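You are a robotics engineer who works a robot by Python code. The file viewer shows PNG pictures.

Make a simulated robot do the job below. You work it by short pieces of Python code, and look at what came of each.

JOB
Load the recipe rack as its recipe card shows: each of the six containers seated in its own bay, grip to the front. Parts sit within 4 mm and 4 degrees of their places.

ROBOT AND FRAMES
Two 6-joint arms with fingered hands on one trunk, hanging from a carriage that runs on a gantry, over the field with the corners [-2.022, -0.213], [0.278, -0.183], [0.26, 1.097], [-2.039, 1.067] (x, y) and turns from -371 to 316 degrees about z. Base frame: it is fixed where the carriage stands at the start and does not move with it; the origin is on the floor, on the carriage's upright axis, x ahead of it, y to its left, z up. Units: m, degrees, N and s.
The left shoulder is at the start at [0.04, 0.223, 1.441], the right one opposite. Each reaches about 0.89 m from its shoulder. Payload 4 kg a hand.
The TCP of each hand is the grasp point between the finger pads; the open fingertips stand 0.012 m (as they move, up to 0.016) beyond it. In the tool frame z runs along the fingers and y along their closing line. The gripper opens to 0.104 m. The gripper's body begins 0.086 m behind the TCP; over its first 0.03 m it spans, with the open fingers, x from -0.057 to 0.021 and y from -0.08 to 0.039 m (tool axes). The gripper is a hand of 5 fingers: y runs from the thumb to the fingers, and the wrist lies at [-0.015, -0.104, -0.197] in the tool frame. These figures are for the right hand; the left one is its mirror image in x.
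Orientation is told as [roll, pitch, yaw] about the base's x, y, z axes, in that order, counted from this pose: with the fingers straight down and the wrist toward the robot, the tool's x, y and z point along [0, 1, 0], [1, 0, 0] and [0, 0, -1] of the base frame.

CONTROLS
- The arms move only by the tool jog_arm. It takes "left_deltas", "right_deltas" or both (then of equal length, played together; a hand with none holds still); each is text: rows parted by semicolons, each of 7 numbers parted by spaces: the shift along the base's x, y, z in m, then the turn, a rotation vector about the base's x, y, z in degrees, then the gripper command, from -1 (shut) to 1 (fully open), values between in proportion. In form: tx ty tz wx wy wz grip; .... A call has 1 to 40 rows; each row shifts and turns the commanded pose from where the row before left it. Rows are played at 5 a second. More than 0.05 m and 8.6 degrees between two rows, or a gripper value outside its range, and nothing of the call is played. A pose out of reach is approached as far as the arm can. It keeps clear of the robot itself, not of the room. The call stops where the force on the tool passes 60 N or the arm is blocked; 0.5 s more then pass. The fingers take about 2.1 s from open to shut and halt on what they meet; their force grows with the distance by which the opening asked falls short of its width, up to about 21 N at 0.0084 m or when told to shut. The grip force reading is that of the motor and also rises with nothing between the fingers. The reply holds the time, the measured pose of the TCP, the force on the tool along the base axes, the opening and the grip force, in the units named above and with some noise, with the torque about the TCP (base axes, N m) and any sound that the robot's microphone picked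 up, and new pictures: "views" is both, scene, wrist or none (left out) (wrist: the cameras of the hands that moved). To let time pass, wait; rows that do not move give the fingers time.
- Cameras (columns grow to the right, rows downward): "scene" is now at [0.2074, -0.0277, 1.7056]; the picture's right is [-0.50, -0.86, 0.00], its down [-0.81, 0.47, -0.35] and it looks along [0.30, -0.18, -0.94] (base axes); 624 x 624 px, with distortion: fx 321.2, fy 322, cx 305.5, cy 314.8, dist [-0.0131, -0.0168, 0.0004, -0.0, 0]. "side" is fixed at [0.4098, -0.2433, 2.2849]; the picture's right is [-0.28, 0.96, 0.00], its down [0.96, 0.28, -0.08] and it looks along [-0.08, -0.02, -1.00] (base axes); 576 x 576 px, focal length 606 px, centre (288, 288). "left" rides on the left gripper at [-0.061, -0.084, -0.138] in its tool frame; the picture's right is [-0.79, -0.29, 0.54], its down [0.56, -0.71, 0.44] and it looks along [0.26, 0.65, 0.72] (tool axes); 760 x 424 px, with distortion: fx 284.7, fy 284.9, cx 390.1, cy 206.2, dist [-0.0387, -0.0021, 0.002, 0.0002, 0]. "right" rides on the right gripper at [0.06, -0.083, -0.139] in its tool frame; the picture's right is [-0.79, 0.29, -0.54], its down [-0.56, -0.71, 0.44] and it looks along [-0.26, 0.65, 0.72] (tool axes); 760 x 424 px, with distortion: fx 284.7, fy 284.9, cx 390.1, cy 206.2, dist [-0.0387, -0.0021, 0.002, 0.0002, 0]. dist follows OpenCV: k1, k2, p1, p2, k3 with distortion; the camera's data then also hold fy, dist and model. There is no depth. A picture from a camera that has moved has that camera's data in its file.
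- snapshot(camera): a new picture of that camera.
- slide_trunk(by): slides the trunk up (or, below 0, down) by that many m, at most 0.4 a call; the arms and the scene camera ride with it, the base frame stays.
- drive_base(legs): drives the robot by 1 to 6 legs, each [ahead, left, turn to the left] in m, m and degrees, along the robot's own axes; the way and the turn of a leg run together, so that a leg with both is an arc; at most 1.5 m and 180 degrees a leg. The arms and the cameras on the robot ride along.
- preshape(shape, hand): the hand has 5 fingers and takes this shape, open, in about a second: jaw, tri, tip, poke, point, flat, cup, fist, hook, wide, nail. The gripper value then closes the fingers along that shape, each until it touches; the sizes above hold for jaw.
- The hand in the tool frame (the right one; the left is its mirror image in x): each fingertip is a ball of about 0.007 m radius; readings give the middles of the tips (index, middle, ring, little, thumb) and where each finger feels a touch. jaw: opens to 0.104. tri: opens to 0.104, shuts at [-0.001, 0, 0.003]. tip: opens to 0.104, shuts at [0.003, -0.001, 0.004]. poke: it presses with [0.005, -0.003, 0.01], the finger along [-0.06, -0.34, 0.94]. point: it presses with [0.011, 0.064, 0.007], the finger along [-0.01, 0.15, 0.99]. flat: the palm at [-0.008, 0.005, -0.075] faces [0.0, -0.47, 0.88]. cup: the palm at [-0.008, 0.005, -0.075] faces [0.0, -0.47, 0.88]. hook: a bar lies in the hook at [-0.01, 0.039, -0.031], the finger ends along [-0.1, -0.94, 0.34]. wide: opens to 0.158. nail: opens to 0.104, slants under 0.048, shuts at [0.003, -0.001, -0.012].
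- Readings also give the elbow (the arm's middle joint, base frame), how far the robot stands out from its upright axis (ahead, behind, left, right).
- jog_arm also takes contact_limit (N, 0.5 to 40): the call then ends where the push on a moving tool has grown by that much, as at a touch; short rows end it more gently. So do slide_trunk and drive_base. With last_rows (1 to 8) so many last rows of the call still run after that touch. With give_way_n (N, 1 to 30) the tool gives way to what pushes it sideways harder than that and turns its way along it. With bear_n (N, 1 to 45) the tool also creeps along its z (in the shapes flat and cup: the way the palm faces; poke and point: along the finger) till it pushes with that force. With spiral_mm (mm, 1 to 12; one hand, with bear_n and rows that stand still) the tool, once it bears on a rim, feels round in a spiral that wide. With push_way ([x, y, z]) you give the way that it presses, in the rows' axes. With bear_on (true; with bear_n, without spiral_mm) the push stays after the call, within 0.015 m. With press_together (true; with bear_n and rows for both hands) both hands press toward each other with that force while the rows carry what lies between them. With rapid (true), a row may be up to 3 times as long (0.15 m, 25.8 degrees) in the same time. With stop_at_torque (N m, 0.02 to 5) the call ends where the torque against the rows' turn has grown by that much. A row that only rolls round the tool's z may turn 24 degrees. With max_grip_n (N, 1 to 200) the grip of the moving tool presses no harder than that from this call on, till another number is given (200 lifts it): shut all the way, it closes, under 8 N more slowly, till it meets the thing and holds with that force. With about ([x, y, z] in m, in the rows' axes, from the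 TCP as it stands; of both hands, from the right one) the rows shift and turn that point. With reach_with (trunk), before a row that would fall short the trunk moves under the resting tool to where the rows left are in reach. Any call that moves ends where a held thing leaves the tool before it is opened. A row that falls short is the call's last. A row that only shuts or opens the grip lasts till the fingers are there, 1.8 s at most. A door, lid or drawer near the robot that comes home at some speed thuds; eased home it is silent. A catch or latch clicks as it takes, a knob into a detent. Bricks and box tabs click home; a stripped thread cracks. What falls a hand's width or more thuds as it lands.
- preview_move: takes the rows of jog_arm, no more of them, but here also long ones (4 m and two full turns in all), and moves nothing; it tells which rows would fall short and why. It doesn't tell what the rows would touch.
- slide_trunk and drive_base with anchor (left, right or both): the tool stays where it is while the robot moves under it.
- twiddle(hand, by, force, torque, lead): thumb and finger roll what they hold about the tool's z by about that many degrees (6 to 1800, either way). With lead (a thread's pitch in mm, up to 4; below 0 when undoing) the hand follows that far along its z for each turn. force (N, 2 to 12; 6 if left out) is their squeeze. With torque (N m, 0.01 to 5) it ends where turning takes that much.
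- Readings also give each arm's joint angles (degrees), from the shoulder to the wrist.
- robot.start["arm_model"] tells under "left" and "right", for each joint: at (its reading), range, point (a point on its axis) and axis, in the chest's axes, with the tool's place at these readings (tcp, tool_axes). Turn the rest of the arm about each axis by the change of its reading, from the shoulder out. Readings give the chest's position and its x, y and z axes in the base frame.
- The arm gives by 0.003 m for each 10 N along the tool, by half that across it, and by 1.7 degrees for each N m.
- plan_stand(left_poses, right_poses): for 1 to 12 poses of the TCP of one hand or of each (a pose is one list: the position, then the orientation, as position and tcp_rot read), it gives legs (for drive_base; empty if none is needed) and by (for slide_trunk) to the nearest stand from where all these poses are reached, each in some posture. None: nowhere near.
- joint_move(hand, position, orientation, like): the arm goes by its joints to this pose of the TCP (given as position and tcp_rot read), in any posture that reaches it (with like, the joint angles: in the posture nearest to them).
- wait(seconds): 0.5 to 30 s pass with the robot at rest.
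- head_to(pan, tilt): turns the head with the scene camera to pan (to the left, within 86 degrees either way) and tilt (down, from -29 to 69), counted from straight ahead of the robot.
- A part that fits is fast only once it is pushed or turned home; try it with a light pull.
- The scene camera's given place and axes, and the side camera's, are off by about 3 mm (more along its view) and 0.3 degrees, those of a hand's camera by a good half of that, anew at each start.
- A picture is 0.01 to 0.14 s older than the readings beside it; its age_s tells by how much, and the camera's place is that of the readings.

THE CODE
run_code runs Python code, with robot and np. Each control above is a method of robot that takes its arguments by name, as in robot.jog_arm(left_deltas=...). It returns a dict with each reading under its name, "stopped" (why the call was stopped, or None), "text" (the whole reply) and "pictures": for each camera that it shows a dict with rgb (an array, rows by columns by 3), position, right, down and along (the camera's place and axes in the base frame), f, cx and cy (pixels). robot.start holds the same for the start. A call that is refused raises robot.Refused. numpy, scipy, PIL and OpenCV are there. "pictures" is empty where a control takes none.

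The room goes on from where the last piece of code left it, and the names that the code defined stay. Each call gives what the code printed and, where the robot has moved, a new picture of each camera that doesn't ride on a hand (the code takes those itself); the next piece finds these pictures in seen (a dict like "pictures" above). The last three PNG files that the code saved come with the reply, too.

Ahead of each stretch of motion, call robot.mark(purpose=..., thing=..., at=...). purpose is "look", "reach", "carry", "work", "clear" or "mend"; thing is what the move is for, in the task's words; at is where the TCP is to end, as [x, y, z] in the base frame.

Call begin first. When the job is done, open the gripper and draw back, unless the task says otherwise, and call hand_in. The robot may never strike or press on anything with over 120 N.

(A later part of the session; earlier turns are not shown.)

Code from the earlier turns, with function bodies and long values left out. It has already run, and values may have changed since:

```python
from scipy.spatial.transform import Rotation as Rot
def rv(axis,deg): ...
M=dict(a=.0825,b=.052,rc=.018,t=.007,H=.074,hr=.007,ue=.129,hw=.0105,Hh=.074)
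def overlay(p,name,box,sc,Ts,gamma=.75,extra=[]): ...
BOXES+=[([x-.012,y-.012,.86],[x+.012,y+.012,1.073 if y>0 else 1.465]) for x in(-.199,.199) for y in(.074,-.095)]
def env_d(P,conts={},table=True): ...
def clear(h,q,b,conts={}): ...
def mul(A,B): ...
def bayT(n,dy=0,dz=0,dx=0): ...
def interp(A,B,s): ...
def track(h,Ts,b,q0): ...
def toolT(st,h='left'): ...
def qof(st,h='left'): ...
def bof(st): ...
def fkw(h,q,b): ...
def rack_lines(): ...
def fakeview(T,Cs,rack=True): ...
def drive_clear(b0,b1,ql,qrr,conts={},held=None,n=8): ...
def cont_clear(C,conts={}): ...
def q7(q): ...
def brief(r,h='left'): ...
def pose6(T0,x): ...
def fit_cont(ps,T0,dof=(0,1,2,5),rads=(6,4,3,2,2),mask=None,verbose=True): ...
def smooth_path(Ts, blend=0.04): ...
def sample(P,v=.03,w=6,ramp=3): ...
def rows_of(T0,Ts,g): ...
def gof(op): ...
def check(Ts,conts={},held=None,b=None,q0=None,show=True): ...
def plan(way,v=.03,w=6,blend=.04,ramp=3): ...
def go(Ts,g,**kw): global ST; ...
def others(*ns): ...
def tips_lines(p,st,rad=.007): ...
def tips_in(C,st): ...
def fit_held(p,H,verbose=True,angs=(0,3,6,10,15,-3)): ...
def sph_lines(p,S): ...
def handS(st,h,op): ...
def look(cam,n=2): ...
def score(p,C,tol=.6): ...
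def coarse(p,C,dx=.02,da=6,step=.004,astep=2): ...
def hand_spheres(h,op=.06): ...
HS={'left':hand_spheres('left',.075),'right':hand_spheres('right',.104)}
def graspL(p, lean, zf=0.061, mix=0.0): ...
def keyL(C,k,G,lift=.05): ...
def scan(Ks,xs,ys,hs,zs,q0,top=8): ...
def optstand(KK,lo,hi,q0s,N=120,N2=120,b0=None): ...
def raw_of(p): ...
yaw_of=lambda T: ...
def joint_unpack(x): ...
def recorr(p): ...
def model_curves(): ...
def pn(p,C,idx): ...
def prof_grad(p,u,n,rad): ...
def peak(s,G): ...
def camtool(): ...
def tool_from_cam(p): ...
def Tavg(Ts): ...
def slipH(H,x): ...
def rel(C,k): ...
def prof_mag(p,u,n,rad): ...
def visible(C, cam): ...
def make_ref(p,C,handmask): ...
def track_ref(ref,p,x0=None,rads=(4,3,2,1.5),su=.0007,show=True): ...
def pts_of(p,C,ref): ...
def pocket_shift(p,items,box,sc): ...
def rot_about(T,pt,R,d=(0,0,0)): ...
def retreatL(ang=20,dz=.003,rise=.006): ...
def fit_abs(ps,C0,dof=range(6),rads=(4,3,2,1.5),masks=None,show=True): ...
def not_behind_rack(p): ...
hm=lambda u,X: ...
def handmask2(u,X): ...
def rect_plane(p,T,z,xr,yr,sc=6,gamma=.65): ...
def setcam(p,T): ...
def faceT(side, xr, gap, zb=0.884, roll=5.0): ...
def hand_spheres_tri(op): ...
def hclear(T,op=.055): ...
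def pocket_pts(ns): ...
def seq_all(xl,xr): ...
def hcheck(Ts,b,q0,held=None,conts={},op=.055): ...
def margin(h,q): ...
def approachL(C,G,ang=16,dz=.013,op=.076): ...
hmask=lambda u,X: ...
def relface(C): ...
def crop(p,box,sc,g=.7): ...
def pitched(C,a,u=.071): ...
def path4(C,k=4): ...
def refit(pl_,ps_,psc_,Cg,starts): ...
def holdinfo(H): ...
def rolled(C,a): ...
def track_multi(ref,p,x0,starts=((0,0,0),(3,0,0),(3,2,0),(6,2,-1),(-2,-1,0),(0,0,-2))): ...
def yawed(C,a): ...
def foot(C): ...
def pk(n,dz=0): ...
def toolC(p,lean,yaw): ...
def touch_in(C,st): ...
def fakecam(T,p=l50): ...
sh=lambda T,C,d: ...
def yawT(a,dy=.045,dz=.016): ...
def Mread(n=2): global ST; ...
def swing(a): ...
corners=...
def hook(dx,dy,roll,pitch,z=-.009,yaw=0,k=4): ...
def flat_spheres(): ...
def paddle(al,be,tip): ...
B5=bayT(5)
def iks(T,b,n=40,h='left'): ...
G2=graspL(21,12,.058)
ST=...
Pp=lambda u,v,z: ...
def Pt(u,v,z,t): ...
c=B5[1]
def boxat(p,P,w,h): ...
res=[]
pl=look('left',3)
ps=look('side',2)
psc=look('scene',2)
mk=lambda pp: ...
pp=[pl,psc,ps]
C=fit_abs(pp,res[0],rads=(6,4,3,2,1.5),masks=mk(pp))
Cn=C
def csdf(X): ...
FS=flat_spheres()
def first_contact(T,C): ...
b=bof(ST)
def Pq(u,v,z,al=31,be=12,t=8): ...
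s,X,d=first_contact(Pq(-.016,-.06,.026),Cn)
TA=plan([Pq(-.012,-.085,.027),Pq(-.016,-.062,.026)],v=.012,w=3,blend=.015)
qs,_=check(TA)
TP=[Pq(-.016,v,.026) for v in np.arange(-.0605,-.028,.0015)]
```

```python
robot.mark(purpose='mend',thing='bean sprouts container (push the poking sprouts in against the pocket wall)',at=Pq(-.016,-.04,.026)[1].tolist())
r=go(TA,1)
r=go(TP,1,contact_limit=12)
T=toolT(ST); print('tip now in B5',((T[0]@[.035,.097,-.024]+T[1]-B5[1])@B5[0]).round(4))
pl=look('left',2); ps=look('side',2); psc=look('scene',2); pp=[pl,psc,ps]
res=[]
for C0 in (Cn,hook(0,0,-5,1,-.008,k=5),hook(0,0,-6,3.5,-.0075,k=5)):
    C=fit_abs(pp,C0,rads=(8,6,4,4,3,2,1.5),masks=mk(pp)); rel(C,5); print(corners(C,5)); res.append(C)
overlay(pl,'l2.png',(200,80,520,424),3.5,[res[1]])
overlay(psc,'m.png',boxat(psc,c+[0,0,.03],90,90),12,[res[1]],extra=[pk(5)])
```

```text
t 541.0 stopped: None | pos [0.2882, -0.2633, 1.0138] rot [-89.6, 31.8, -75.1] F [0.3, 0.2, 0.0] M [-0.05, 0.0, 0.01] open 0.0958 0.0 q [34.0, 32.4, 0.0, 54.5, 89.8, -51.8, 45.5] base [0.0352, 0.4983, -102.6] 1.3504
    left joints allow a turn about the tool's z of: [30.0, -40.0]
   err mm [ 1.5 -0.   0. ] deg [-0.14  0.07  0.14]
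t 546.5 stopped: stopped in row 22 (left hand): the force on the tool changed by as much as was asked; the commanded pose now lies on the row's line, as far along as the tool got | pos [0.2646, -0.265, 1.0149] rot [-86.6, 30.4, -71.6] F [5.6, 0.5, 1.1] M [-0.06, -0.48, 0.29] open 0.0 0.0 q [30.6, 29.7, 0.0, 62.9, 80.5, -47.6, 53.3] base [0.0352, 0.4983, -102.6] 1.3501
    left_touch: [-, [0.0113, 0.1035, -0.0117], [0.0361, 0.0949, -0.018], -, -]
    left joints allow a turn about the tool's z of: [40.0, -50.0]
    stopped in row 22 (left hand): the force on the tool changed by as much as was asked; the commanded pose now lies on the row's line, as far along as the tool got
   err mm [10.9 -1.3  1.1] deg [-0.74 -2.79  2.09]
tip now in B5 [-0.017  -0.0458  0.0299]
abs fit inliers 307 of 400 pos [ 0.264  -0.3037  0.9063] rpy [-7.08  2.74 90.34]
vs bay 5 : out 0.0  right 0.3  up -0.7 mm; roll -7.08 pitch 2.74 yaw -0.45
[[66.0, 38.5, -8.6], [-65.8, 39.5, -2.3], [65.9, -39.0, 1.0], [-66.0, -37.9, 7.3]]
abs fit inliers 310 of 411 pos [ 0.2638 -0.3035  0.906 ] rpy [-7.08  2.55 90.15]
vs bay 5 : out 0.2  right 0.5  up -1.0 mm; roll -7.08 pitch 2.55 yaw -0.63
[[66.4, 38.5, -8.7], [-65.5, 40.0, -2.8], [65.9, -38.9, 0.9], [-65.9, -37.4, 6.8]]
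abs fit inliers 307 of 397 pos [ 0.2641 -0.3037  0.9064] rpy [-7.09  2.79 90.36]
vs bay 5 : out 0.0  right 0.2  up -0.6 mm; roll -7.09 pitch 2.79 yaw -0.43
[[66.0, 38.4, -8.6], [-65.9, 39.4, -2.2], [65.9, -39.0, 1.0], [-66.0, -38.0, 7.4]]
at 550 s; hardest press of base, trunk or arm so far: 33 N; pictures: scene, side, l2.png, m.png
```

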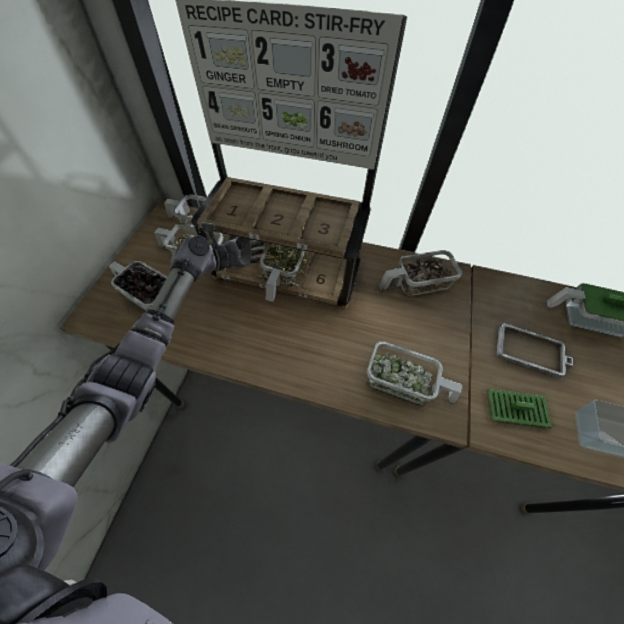

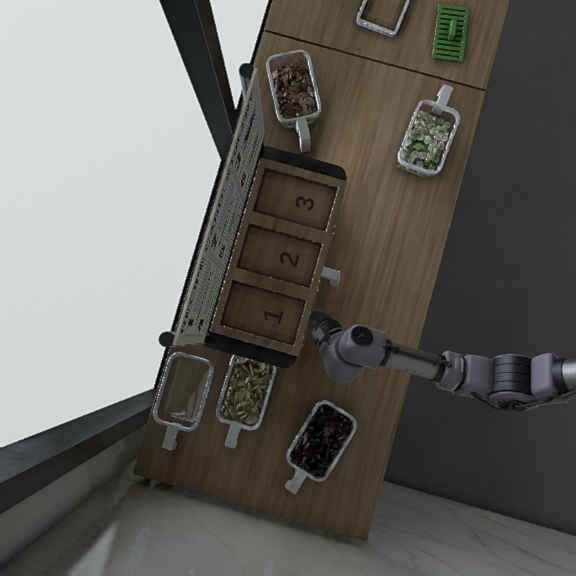

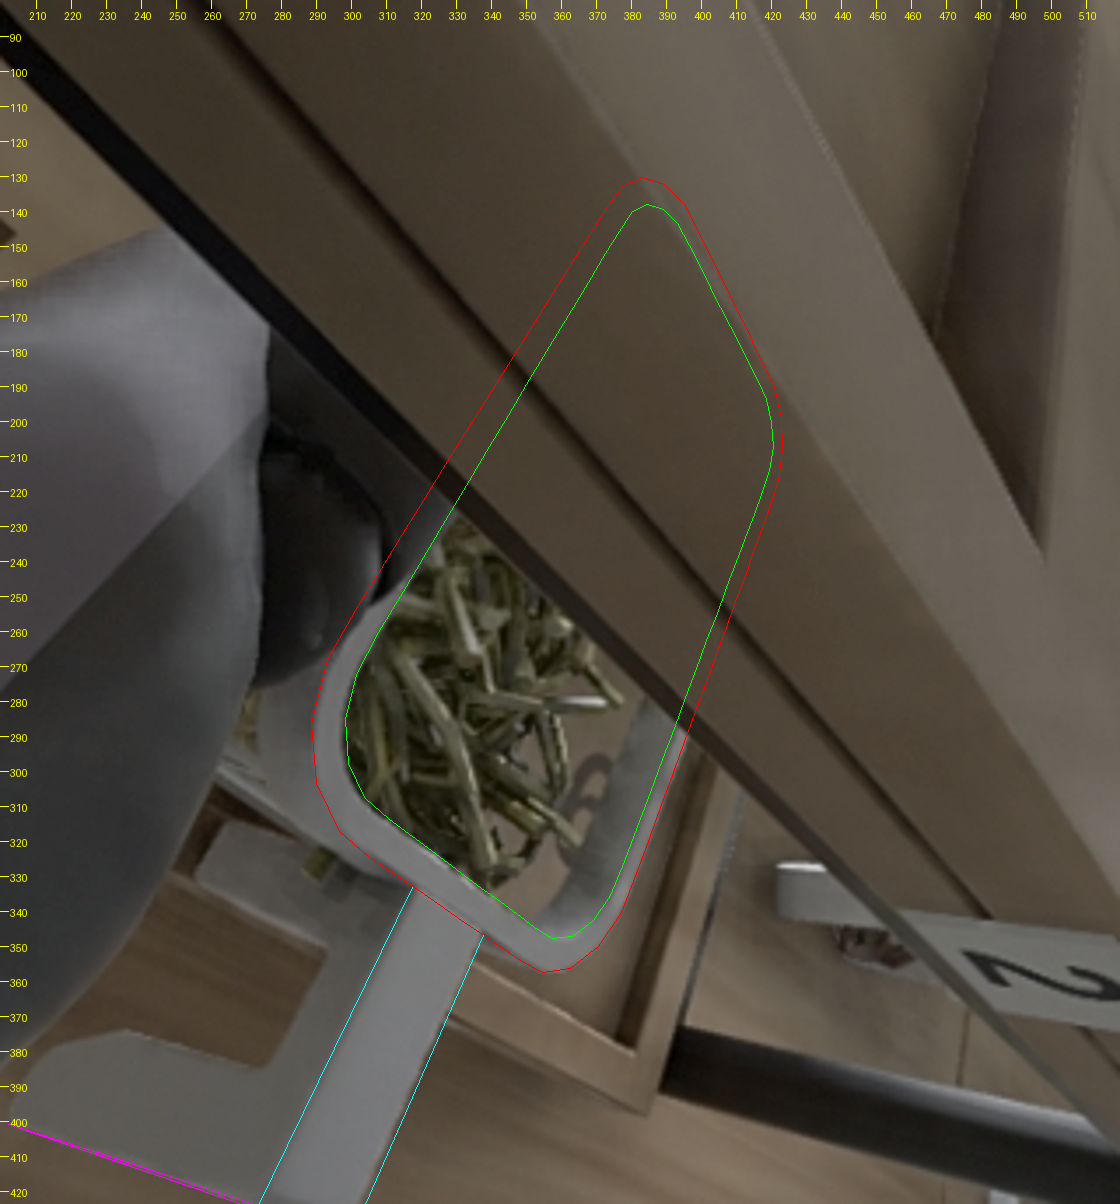

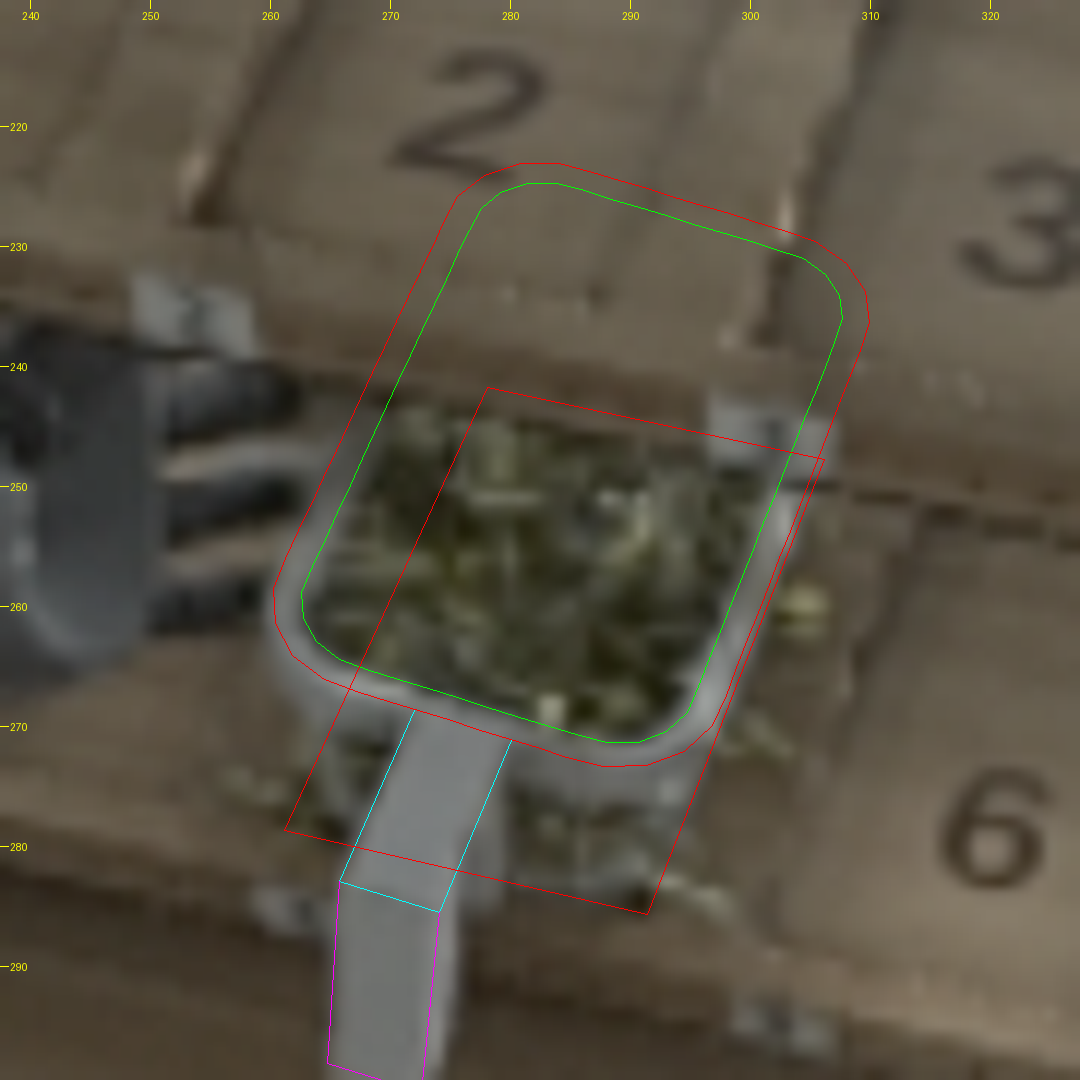

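```python
Cn=res[1]
T0=toolT(ST); tip=T0[0]@np.array(ST['left_fingertips'][2])+T0[1]
Ts=[rot_about(T0,tip,rv(B5[0][:,1],-3*s),B5[0]@[0,-.001*s,-.0135*s]) for s in np.linspace(0,1,10)[1:]]
for T in (T0,Ts[-1]):
    H=FS[:,:3]@T[0].T+T[1]; dd=env_d(H)['rack']-FS[:,3]; print(dd[-4:].round(3),dd[:-4].min().round(3),dd[:-4].argmin(), ((np.array(ST['left_fingertips'])@T[0].T+T[1]-B5[1])@B5[0]*1000).round(0).tolist())
r_=check(Ts)
```

```text
[0.026 0.038 0.017 0.032] 0.01 60 [[-42.0, -50.0, 73.0], [-37.0, -44.0, 47.0], [-17.0, -45.0, 29.0], [17.0, -51.0, 21.0], [-14.0, -64.0, 117.0]]
[0.023 0.031 0.005 0.024] 0.002 59 [[-44.0, -51.0, 58.0], [-38.0, -45.0, 32.0], [-17.0, -46.0, 16.0], [17.0, -52.0, 9.0], [-19.0, -65.0, 104.0]]
rows 9 margin 38 maxstep 0.8 end [ 33.  28.  59.  78. -50.  54.] {'rack': 0.002, 'table': 0.049}
at 550 s; hardest press of base, trunk or arm so far: 33 N; pictures: none, as the robot has not moved
```

```python
Ts=[rot_about(T0,tip,rv(B5[0][:,1],-2*s),B5[0]@[0,-.001*s,-.012*s]) for s in np.linspace(0,1,10)[1:]]
robot.mark(purpose='mend',thing='bean sprouts container (take its left side down into the pocket)',at=Ts[-1][1].tolist())
r=go(Ts,1)
T=toolT(ST); print(((np.array(ST['left_fingertips'])@T[0].T+T[1]-B5[1])@B5[0]*1000).round(0).tolist())
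pl=look('left',2); ps=look('side',2); psc=look('scene',2); pp=[pl,psc,ps]
res=[]
for C0 in (Cn,hook(0,0,-3,1,-.008,k=5),hook(0,0,0,0,-.008,k=5)):
    C=fit_abs(pp,C0,rads=(8,6,4,4,3,2,1.5),masks=mk(pp)); rel(C,5); print(corners(C,5)); res.append(C)
overlay(pl,'l2.png',(200,80,520,424),3.5,[res[1]])
overlay(psc,'m.png',boxat(psc,c+[0,0,.03],90,90),12,[res[1]],extra=[pk(5)])
```

```text
t 552.6 stopped: None | pos [0.2668, -0.2687, 1.0059] rot [-86.2, 32.0, -71.3] F [5.0, 0.3, 1.5] M [-0.12, -0.46, 0.34] open 0.0 0.0 q [32.2, 29.2, 0.0, 59.5, 80.3, -48.5, 52.5] base [0.0352, 0.4983, -102.6] 1.3501
    left_touch: [[-0.0135, 0.0958, -0.0188], [0.0109, 0.1053, -0.0139], [0.0352, 0.0955, -0.019], -, -]
    left joints allow a turn about the tool's z of: [30.0, -40.0]
   err mm [ 1.2 -0.9  1.1] deg [-0.37  0.16  0.1 ]
[[-42.0, -54.0, 62.0], [-41.0, -48.0, 36.0], [-19.0, -48.0, 19.0], [15.0, -51.0, 11.0], [-18.0, -66.0, 106.0]]
abs fit inliers 266 of 364 pos [ 0.2622 -0.3033  0.9003] rpy [-2.93  0.67 89.95]
vs bay 5 : out 0.4  right 2.1  up -6.7 mm; roll -2.93 pitch 0.67 yaw -0.84
[[66.9, 40.1, -9.5], [-65.0, 42.0, -8.0], [65.8, -37.8, -5.5], [-66.1, -35.9, -4.0]]
abs fit inliers 268 of 368 pos [ 0.2619 -0.3032  0.9001] rpy [-2.75  0.54 89.86]
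vs bay 5 : out 0.6  right 2.4  up -6.9 mm; roll -2.75 pitch 0.54 yaw -0.93
[[67.2, 40.3, -9.4], [-64.8, 42.5, -8.2], [66.0, -37.6, -5.7], [-66.0, -35.4, -4.4]]
abs fit inliers 270 of 372 pos [ 0.2618 -0.3031  0.9   ] rpy [-2.72  0.5  89.85]
vs bay 5 : out 0.6  right 2.5  up -7.0 mm; roll -2.72 pitch 0.50 yaw -0.94
[[67.2, 40.4, -9.4], [-64.8, 42.5, -8.3], [66.0, -37.5, -5.7], [-66.0, -35.4, -4.6]]
at 556 s; hardest press of base, trunk or arm so far: 33 N; pictures: scene, side, l2.png, m.png
```

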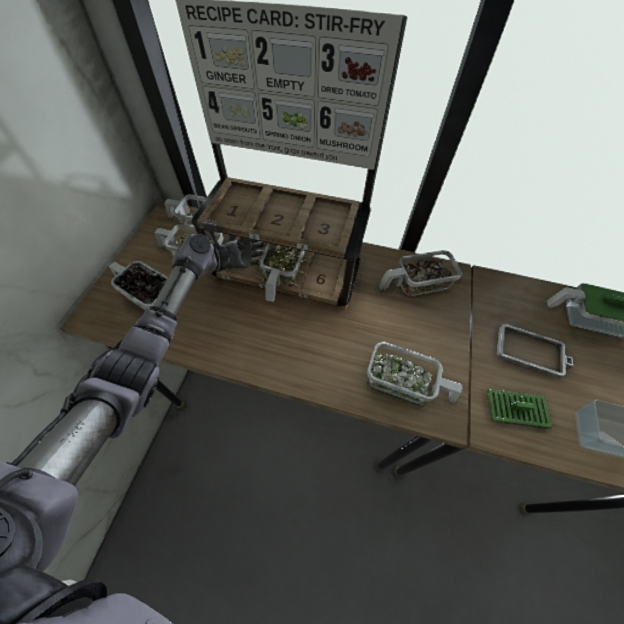

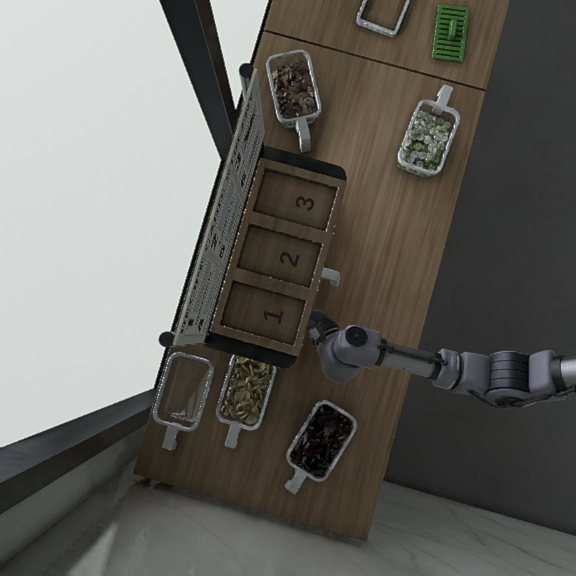

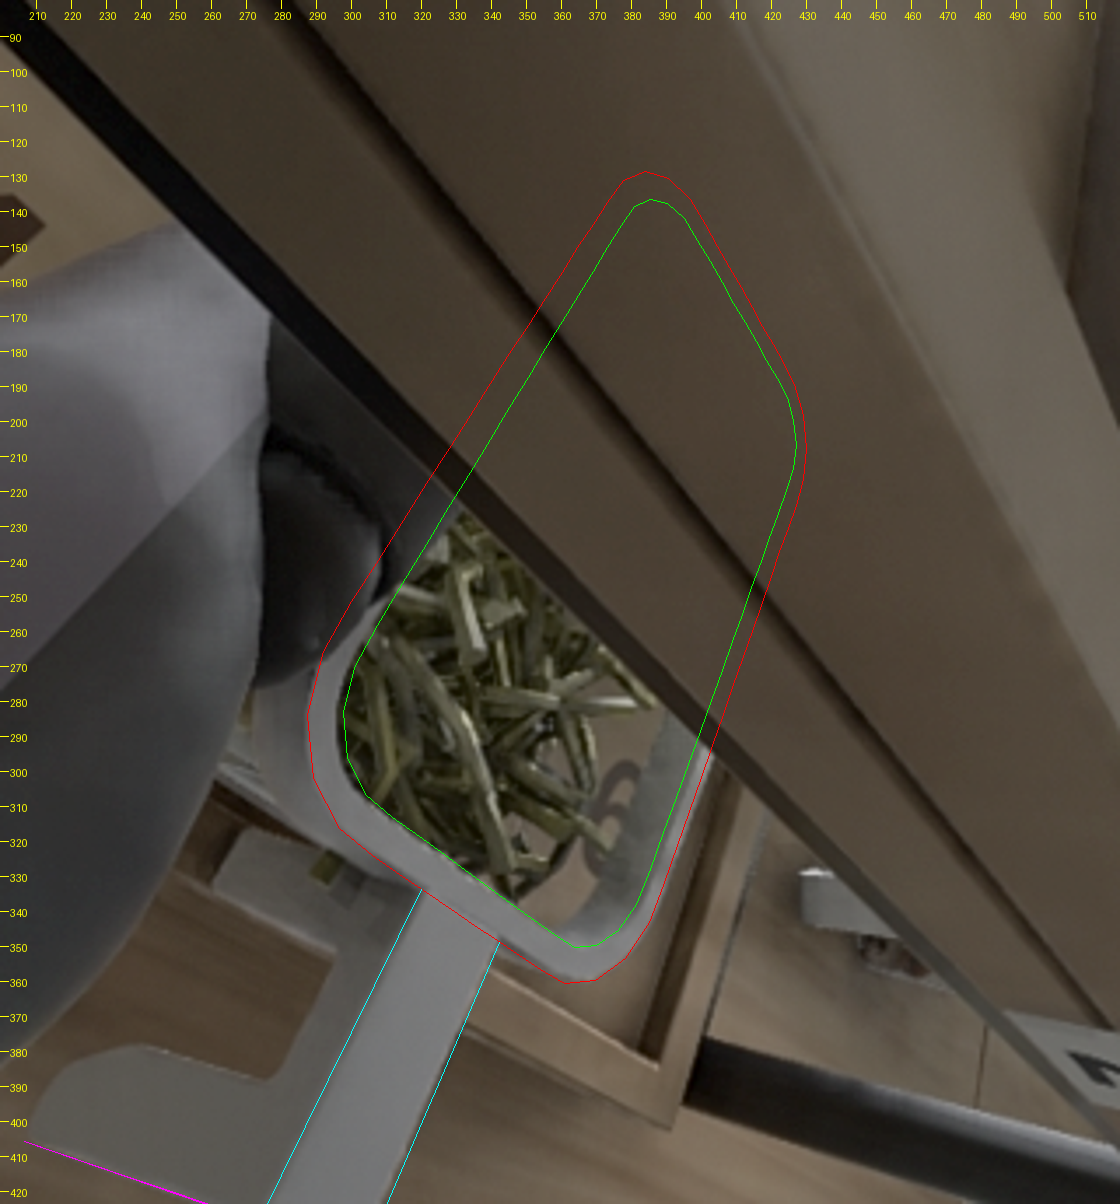

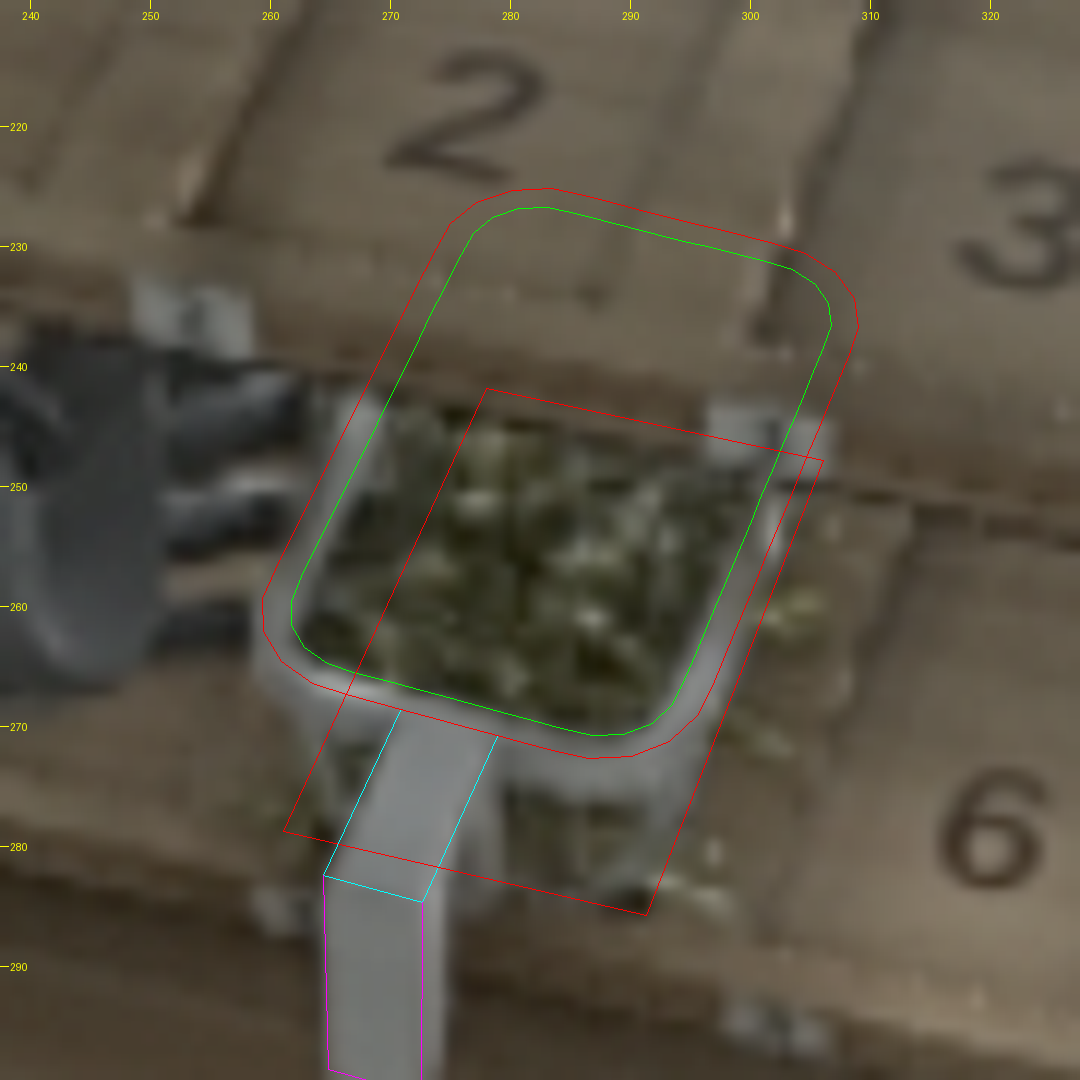

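```python
Cn=res[1]
way=[Pq(-.016,-.056,.0185),Pq(-.012,-.085,.021),Pp(.04,-.108,.024)]
Ts=plan(way,v=.012,w=4,blend=.008); r_=check(Ts)
robot.mark(purpose='clear',thing='bean sprouts container',at=Ts[-1][1].tolist())
r=go(Ts,1)
def measure(k,starts,n=2):
    global pl,ps,psc,pp
    pl=look('left',n); ps=look('side',n); psc=look('scene',n); pp=[pl,psc,ps]; out=[]
    for C0 in starts:
        C=fit_abs(pp,C0,rads=(8,6,4,4,3,2,1.5),masks=mk(pp)); rel(C,k); print(corners(C,k)); out.append(C)
    return out
res=measure(5,(Cn,hook(0,0,0,0,-.008,k=5),hook(.003,0,-3,1,-.006,yaw=1.5,k=5)))
overlay(pl,'l2.png',(260,80,520,424),4,[res[0]],gamma=.6,extra=[pk(5),foot(res[0])])
crop(psc,boxat(psc,c+[0,0,.03],90,90),12).save('m.png')
```

```text
rows 11 margin 36 maxstep 7.1 end [ 21.  38.  75.  77. -52.  64.] {'rack': 0.003, 'table': 0.05}
t 559.3 stopped: None | pos [0.3135, -0.2128, 1.0084] rot [-78.2, 35.0, -68.6] F [-0.2, -0.2, -0.6] M [-0.02, 0.01, -0.03] open 0.0 0.0 q [20.6, 38.4, 0.0, 75.2, 78.9, -52.3, 64.0] base [0.0352, 0.4983, -102.6] 1.3507
    left joints allow a turn about the tool's z of: [60.0, -60.0]
   err mm [-4.6  2.2 -0.7] deg [ 0.67  1.09 -0.87]
abs fit inliers 376 of 481 pos [ 0.2653 -0.3026  0.9001] rpy [-0.14  2.13 92.13]
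vs bay 5 : out 1.1  right -1.0  up -6.9 mm; roll -0.14 pitch 2.13 yaw 1.34
[[66.1, 39.6, -9.4], [-65.8, 36.5, -4.5], [67.9, -38.4, -9.2], [-63.9, -41.5, -4.3]]
abs fit inliers 376 of 482 pos [ 0.2653 -0.3026  0.9001] rpy [-0.14  2.14 92.13]
vs bay 5 : out 1.1  right -1.0  up -6.9 mm; roll -0.14 pitch 2.14 yaw 1.34
[[66.1, 39.6, -9.4], [-65.8, 36.5, -4.5], [67.9, -38.4, -9.2], [-63.9, -41.5, -4.3]]
abs fit inliers 376 of 482 pos [ 0.2653 -0.3026  0.9001] rpy [-0.14  2.14 92.13]
vs bay 5 : out 1.1  right -1.0  up -6.9 mm; roll -0.14 pitch 2.14 yaw 1.34
[[66.1, 39.6, -9.4], [-65.8, 36.5, -4.5], [67.9, -38.4, -9.2], [-63.9, -41.5, -4.3]]
at 563 s; hardest press of base, trunk or arm so far: 33 N; pictures: scene, side, l2.png, m.png
```

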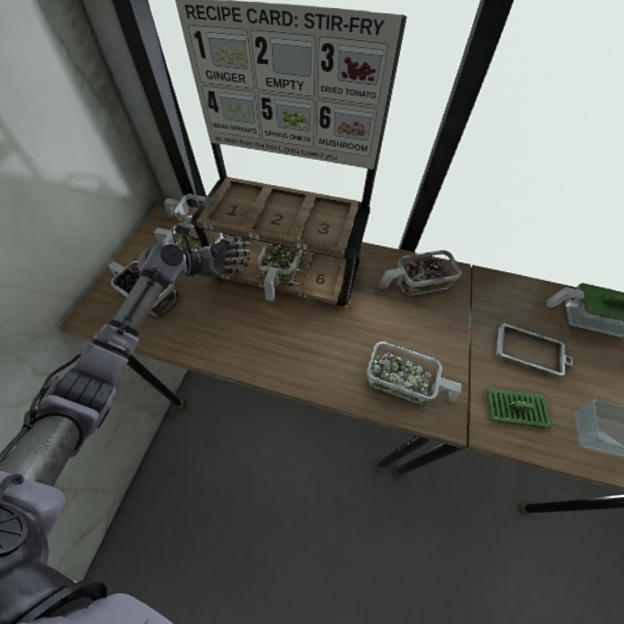

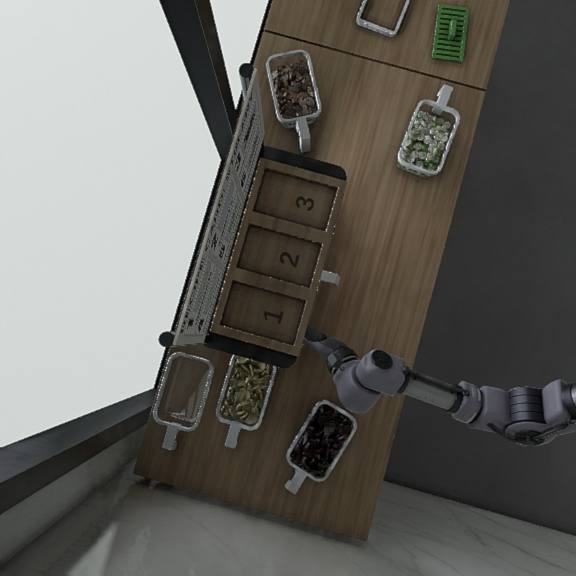

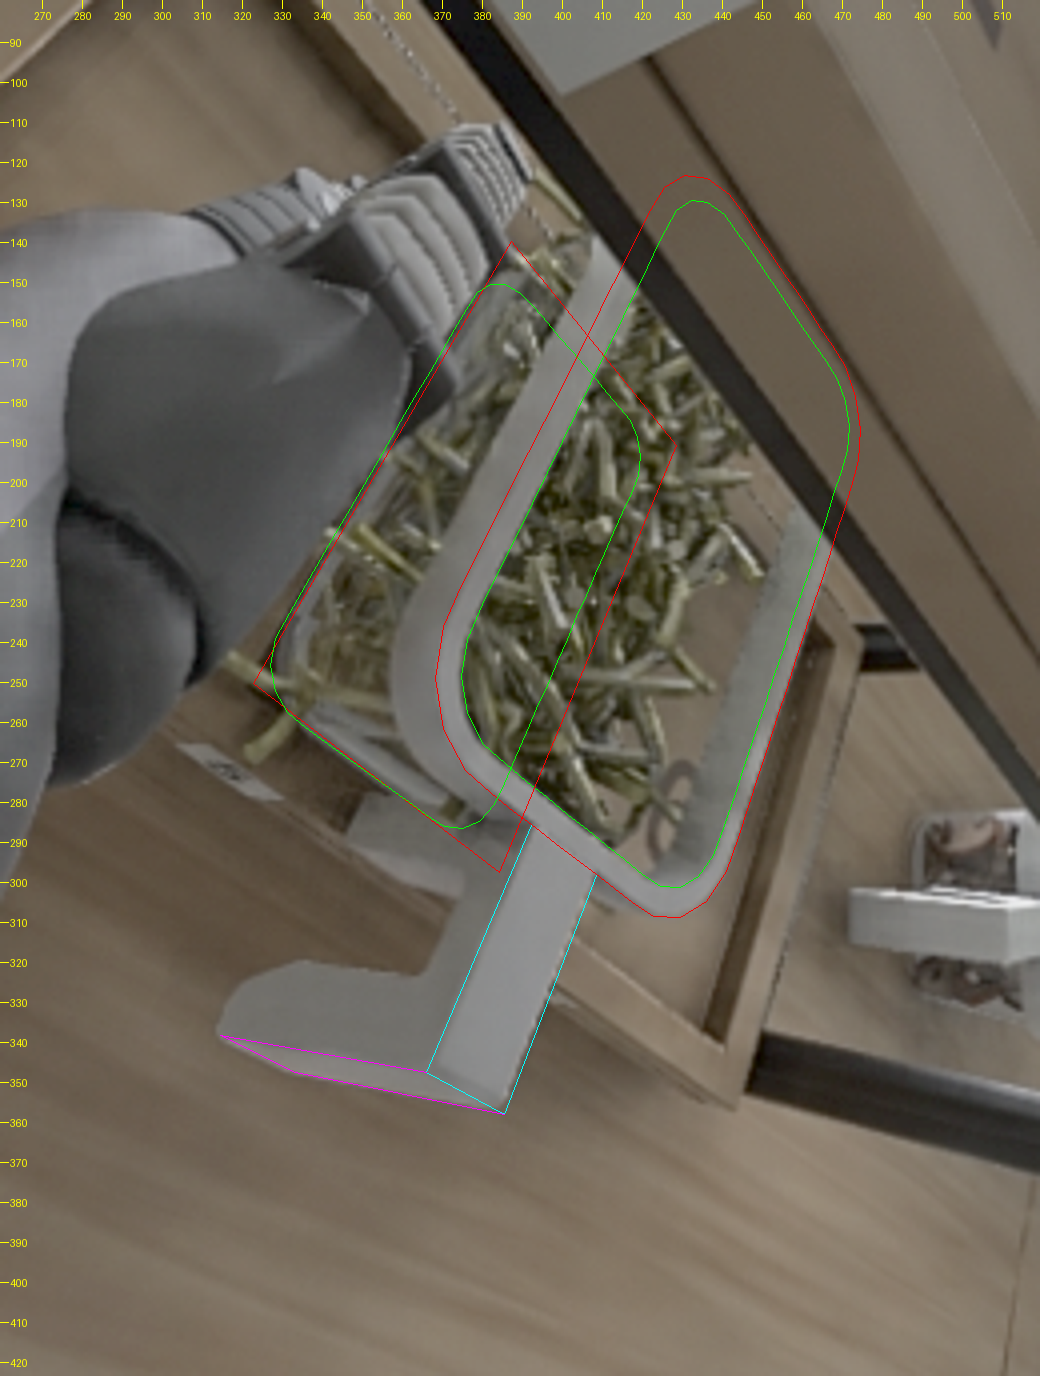

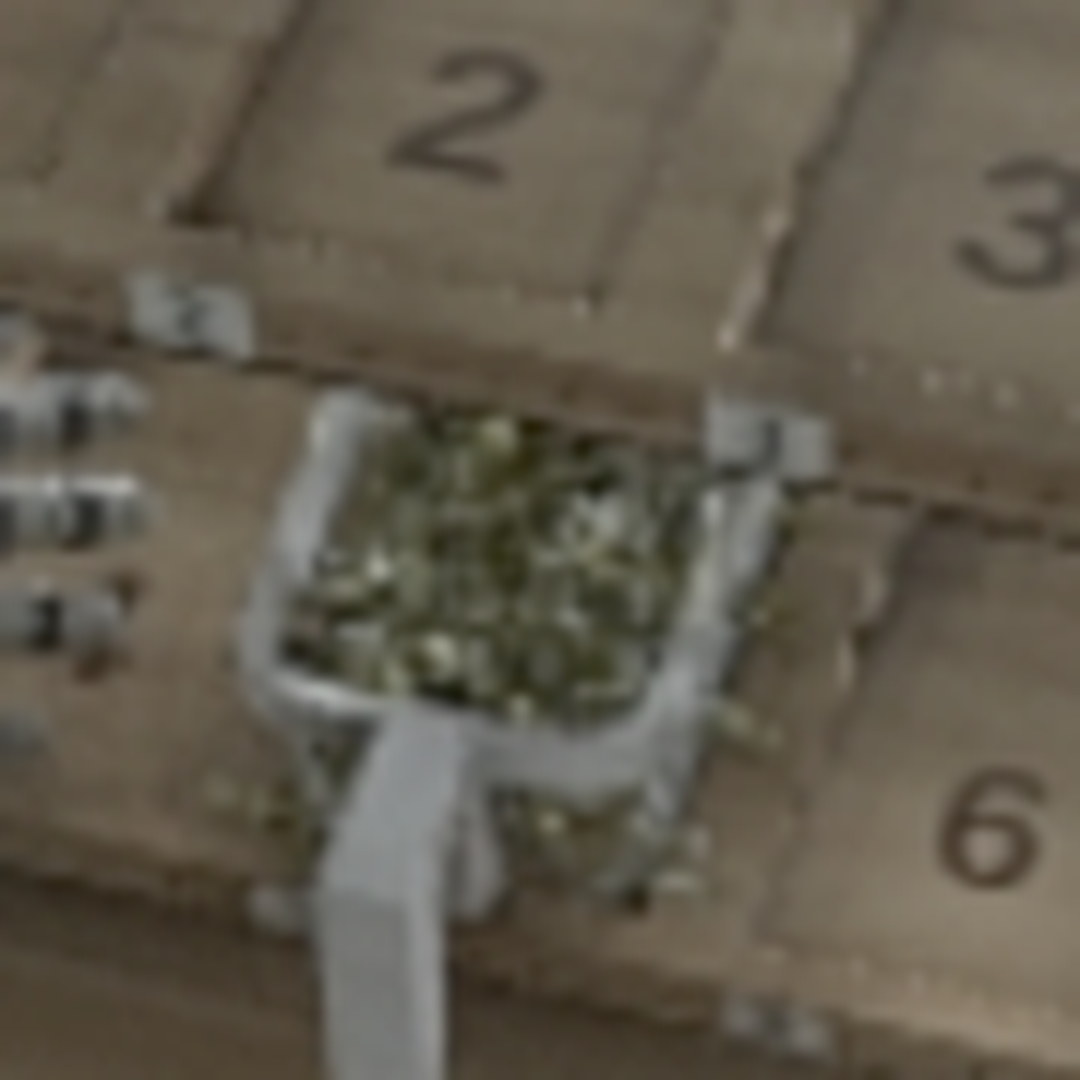

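```python
Cn=res[0]
for i in range(4):
    ST=robot.wait(seconds=6); print(ST['t']); Cn=measure(5,(Cn,),2)[0]
overlay(pl,'l2.png',(350,100,450,200),10,[Cn],gamma=.6,extra=[pk(5),foot(Cn)])
```

```text
573.0
abs fit inliers 355 of 451 pos [ 0.2643 -0.3034  0.8981] rpy [ 2.25 -0.19 91.99]
vs bay 5 : out 0.3  right 0.0  up -8.9 mm; roll 2.25 pitch -0.19 yaw 1.20
[[65.5, 40.4, -7.1], [-66.5, 37.6, -7.6], [67.1, -37.5, -10.2], [-64.9, -40.3, -10.6]]
585.3
abs fit inliers 390 of 479 pos [ 0.2648 -0.3027  0.8992] rpy [-0.1   1.57 91.91]
vs bay 5 : out 1.0  right -0.5  up -7.8 mm; roll -0.10 pitch 1.57 yaw 1.12
[[66.2, 39.8, -9.6], [-65.7, 37.2, -6.0], [67.7, -38.2, -9.5], [-64.2, -40.8, -5.9]]
598.0
abs fit inliers 382 of 478 pos [ 0.2648 -0.3014  0.8989] rpy [ 0.15  1.01 91.77]
vs bay 5 : out 2.3  right -0.6  up -8.1 mm; roll 0.15 pitch 1.01 yaw 0.98
[[67.6, 39.6, -9.2], [-64.3, 37.3, -6.8], [69.0, -38.4, -9.4], [-63.0, -40.7, -7.0]]
610.1
abs fit inliers 383 of 471 pos [ 0.2651 -0.3015  0.8995] rpy [-0.17  1.4  91.77]
vs bay 5 : out 2.2  right -0.8  up -7.5 mm; roll -0.17 pitch 1.40 yaw 0.99
[[67.5, 39.3, -9.2], [-64.4, 37.0, -6.0], [68.8, -38.7, -9.0], [-63.1, -41.0, -5.8]]
at 614 s; hardest press of base, trunk or arm so far: 33 N; pictures: scene, side, l2.png
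```

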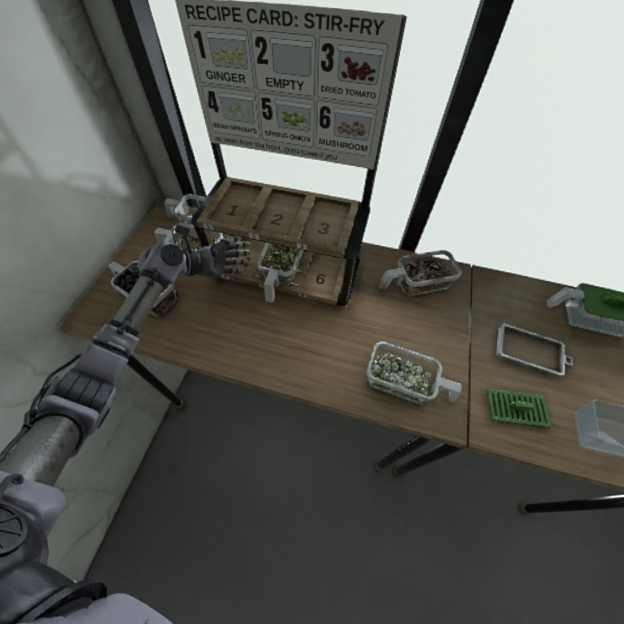

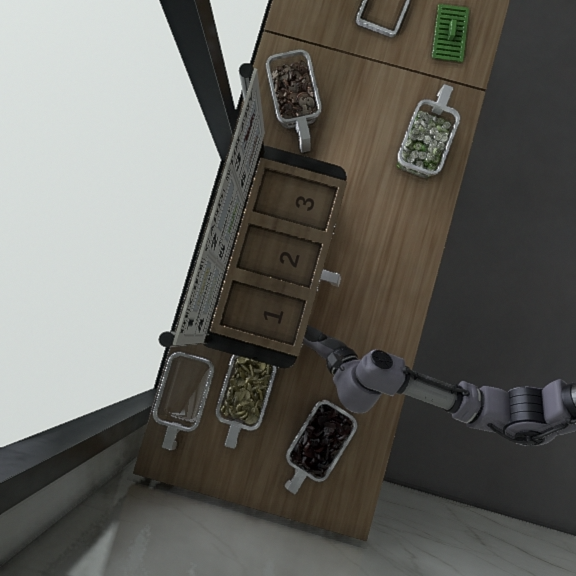

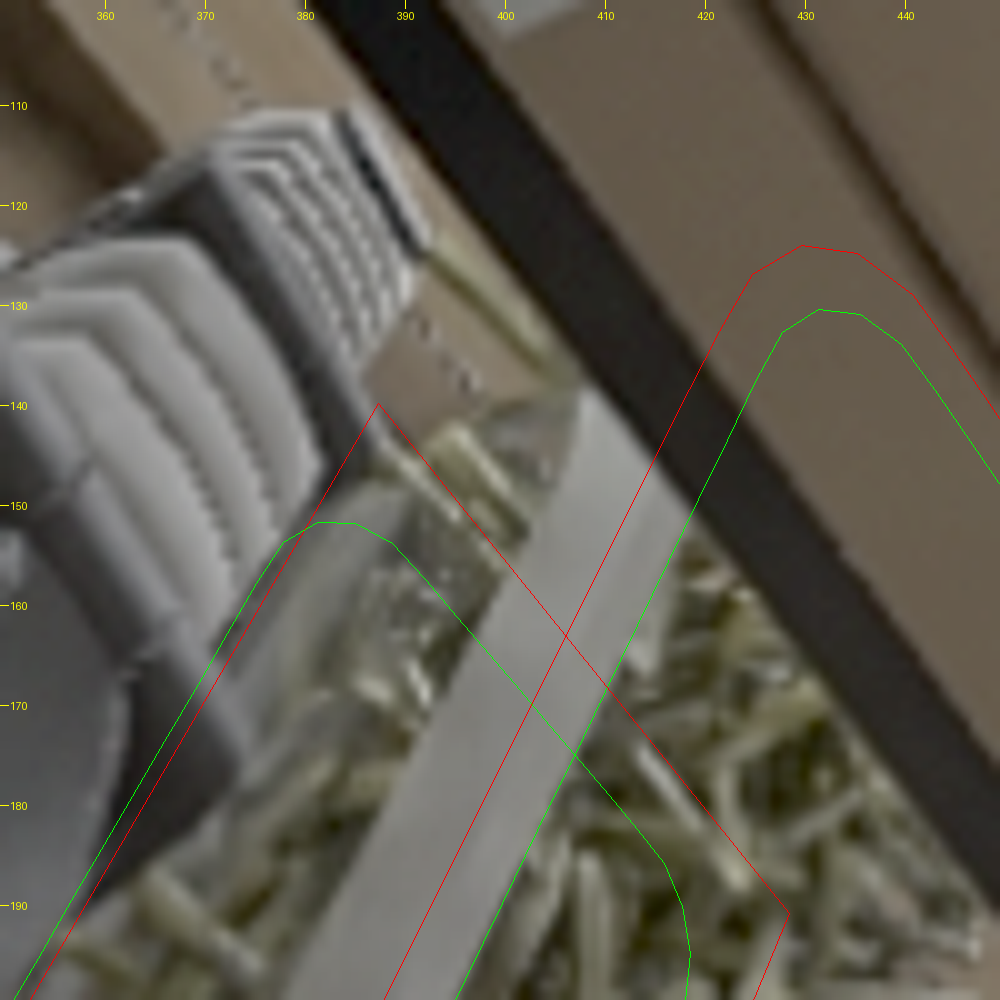

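```python
def worst(T,S,conts):
    d=env_d(S[:,:3]@T[0].T+T[1],conts); return {k:round(float((v-S[:,3]).min()),3) for k,v in d.items() if (v-S[:,3]).min()<.05}
Cg=(Cn[0],Cn[1]+Cn[0]@[-.001,0,0])
B,A,Tg=approachL(Cg,G2,ang=18,dz=.013,op=.08)
cs=dict(others('sprouts'),me=Cn); print(cs.keys())
for du,dz in ((0,0),(.02,0),(.04,0),(.04,.01),(.06,.0)):
    B2=sh(B,B5,[du,0,dz]); print(du,dz,'flat',worst(B2,FS,cs),'tri',worst(B2,hand_spheres_tri(.104),cs),'jaw',worst(B2,hand_spheres('left',.104),cs))
B2=sh(B,B5,[.03,0,0]); T0=toolT(ST)
print(np.degrees(Rot.from_matrix(B2[0]@T0[0].T).as_rotvec()), B2[1]-T0[1])
W1=Pp(.12,-.112,.045)
Ts=plan([W1,B2],v=.03,w=7,blend=.05); HS['left']=FS; r_=check(Ts,cs)
for T in Ts[::2]: print(worst(T,FS,cs))
```

```text
dict_keys(['onion', 'mush', 'tomato', 'ginger', 'empty', 'me'])
0 0 flat {'rack': 0.006} tri {'rack': 0.041, 'me': 0.029} jaw {'rack': 0.041, 'me': 0.029}
0.02 0 flat {'rack': 0.018} tri {'me': 0.029} jaw {'me': 0.029}
0.04 0 flat {'rack': 0.036} tri {'me': 0.03} jaw {'me': 0.03}
0.04 0.01 flat {'rack': 0.034} tri {'me': 0.04} jaw {'me': 0.04}
0.06 0.0 flat {} tri {'me': 0.039} jaw {'me': 0.039}
[ -37.9177 -105.7512   -8.4766] [-0.0547  0.0972 -0.0353]
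rows 21 margin 24 maxstep 9.7 end [ -3.   2.  98. -53. -30.  47.] {'rack': 0.011, 'table': 0.058, 'me': 0.041}
{'rack': 0.011, 'me': 0.041}
{'rack': 0.024, 'me': 0.047}
{'rack': 0.024}
{'rack': 0.022}
{'rack': 0.026}
{'rack': 0.024}
{'rack': 0.018}
{'rack': 0.018}
{'rack': 0.019}
{'rack': 0.024}
{'rack': 0.027}
at 614 s; hardest press of base, trunk or arm so far: 33 N; pictures: none, as the robot has not moved
```

```python
B2=sh(B,B5,[.015,0,0])
Ts=plan([W1,B2],v=.03,w=7,blend=.05); HS['left']=FS; qs,_=check(Ts,cs); print(qs.round())
T2=sample(smooth_path([B2,A,Tg],.012),.012,4,2); q2=hcheck(T2,bof(ST),qs[-1],op=.08)[0]; print(q2.round())
T3=[mul(bayT(5,0,.008,dx),G2) for dx in np.linspace(0,.117,8)]+[mul(bayT(4,0,-.009),G2)]; q3=hcheck(T3,bof(ST),q2[-1],held=G2)[0]; print(q3.round())
print(robot.preview_move(left_deltas=rows_of(toolT(ST),Ts+T2,1))['text'])
```

```text
rows 21 margin 24 maxstep 9.7 end [ -1.   3.  96. -52. -30.  47.] {'rack': 0.011, 'table': 0.058, 'me': 0.041}
[[ 19.  39.  78.  79. -52.  65.]
 [ 15.  41.  83.  79. -50.  68.]
 [  9.  45.  89.  80. -46.  72.]
 [  1.  49.  98.  77. -41.  78.]
 [ -1.  49. 102.  67. -41.  81.]
 [ -1.  47. 104.  58. -43.  81.]
 [ -1.  44. 106.  49. -46.  80.]
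 [ -0.  41. 107.  41. -49.  78.]
 [  0.  37. 108.  33. -51.  75.]
 [  1.  33. 109.  25. -53.  71.]
 [  2.  29. 109.  18. -54.  66.]
 [  2.  25. 110.  10. -55.  61.]
 [  2.  20. 109.   3. -54.  56.]
 [  2.  16. 108.  -4. -52.  51.]
 [  2.  13. 107. -11. -49.  46.]
 [  2.   9. 105. -19. -46.  43.]
 [  1.   7. 103. -27. -41.  41.]
 [  0.   4. 101. -35. -36.  41.]
 [ -0.   3.  98. -43. -33.  43.]
 [ -0.   3.  96. -49. -31.  46.]
 [ -1.   3.  96. -52. -30.  47.]]
rows 11 margin 22 maxstep 8.2 end [ 16.   3.  84. -27. -46.  22.] {'rack': 0.027, 'table': 0.055}
[[ -0.   3.  95. -52. -29.  48.]
 [  1.   3.  93. -52. -29.  48.]
 [  3.   4.  91. -53. -29.  49.]
 [  5.   4.  89. -53. -28.  49.]
 [  7.   5.  86. -53. -28.  50.]
 [  9.   4.  85. -48. -30.  45.]
 [ 11.   4.  85. -41. -34.  36.]
 [ 12.   3.  85. -35. -38.  30.]
 [ 14.   3.  85. -31. -42.  26.]
 [ 16.   3.  84. -28. -45.  23.]
 [ 16.   3.  84. -27. -46.  22.]]
rows 9 margin 27 maxstep 4.5 end [ 13.  21.  85.  -8. -45.  20.] {'rack': 0.015, 'table': 0.061, 'c:rack': -0.009, 'c:table': 0.038}
[[ 18.   4.  87. -23. -51.  18.]
 [ 17.   6.  87. -21. -51.  18.]
 [ 17.   9.  88. -18. -51.  18.]
 [ 16.  11.  88. -16. -50.  18.]
 [ 15.  14.  88. -13. -50.  18.]
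 [ 15.  16.  88. -11. -49.  18.]
 [ 14.  19.  88.  -9. -49.  19.]
 [ 13.  22.  88.  -6. -48.  19.]
 [ 13.  21.  85.  -8. -45.  20.]]
every row is in reach
left fingertips at the last pose, as now bent (base frame): [[0.244, -0.276, 1.0], [0.27, -0.284, 1.004], [0.293, -0.271, 1.01], [0.313, -0.244, 1.017], [0.212, -0.233, 1.0]]
at 618 s; hardest press of base, trunk or arm so far: 33 N; pictures: scene, side
```

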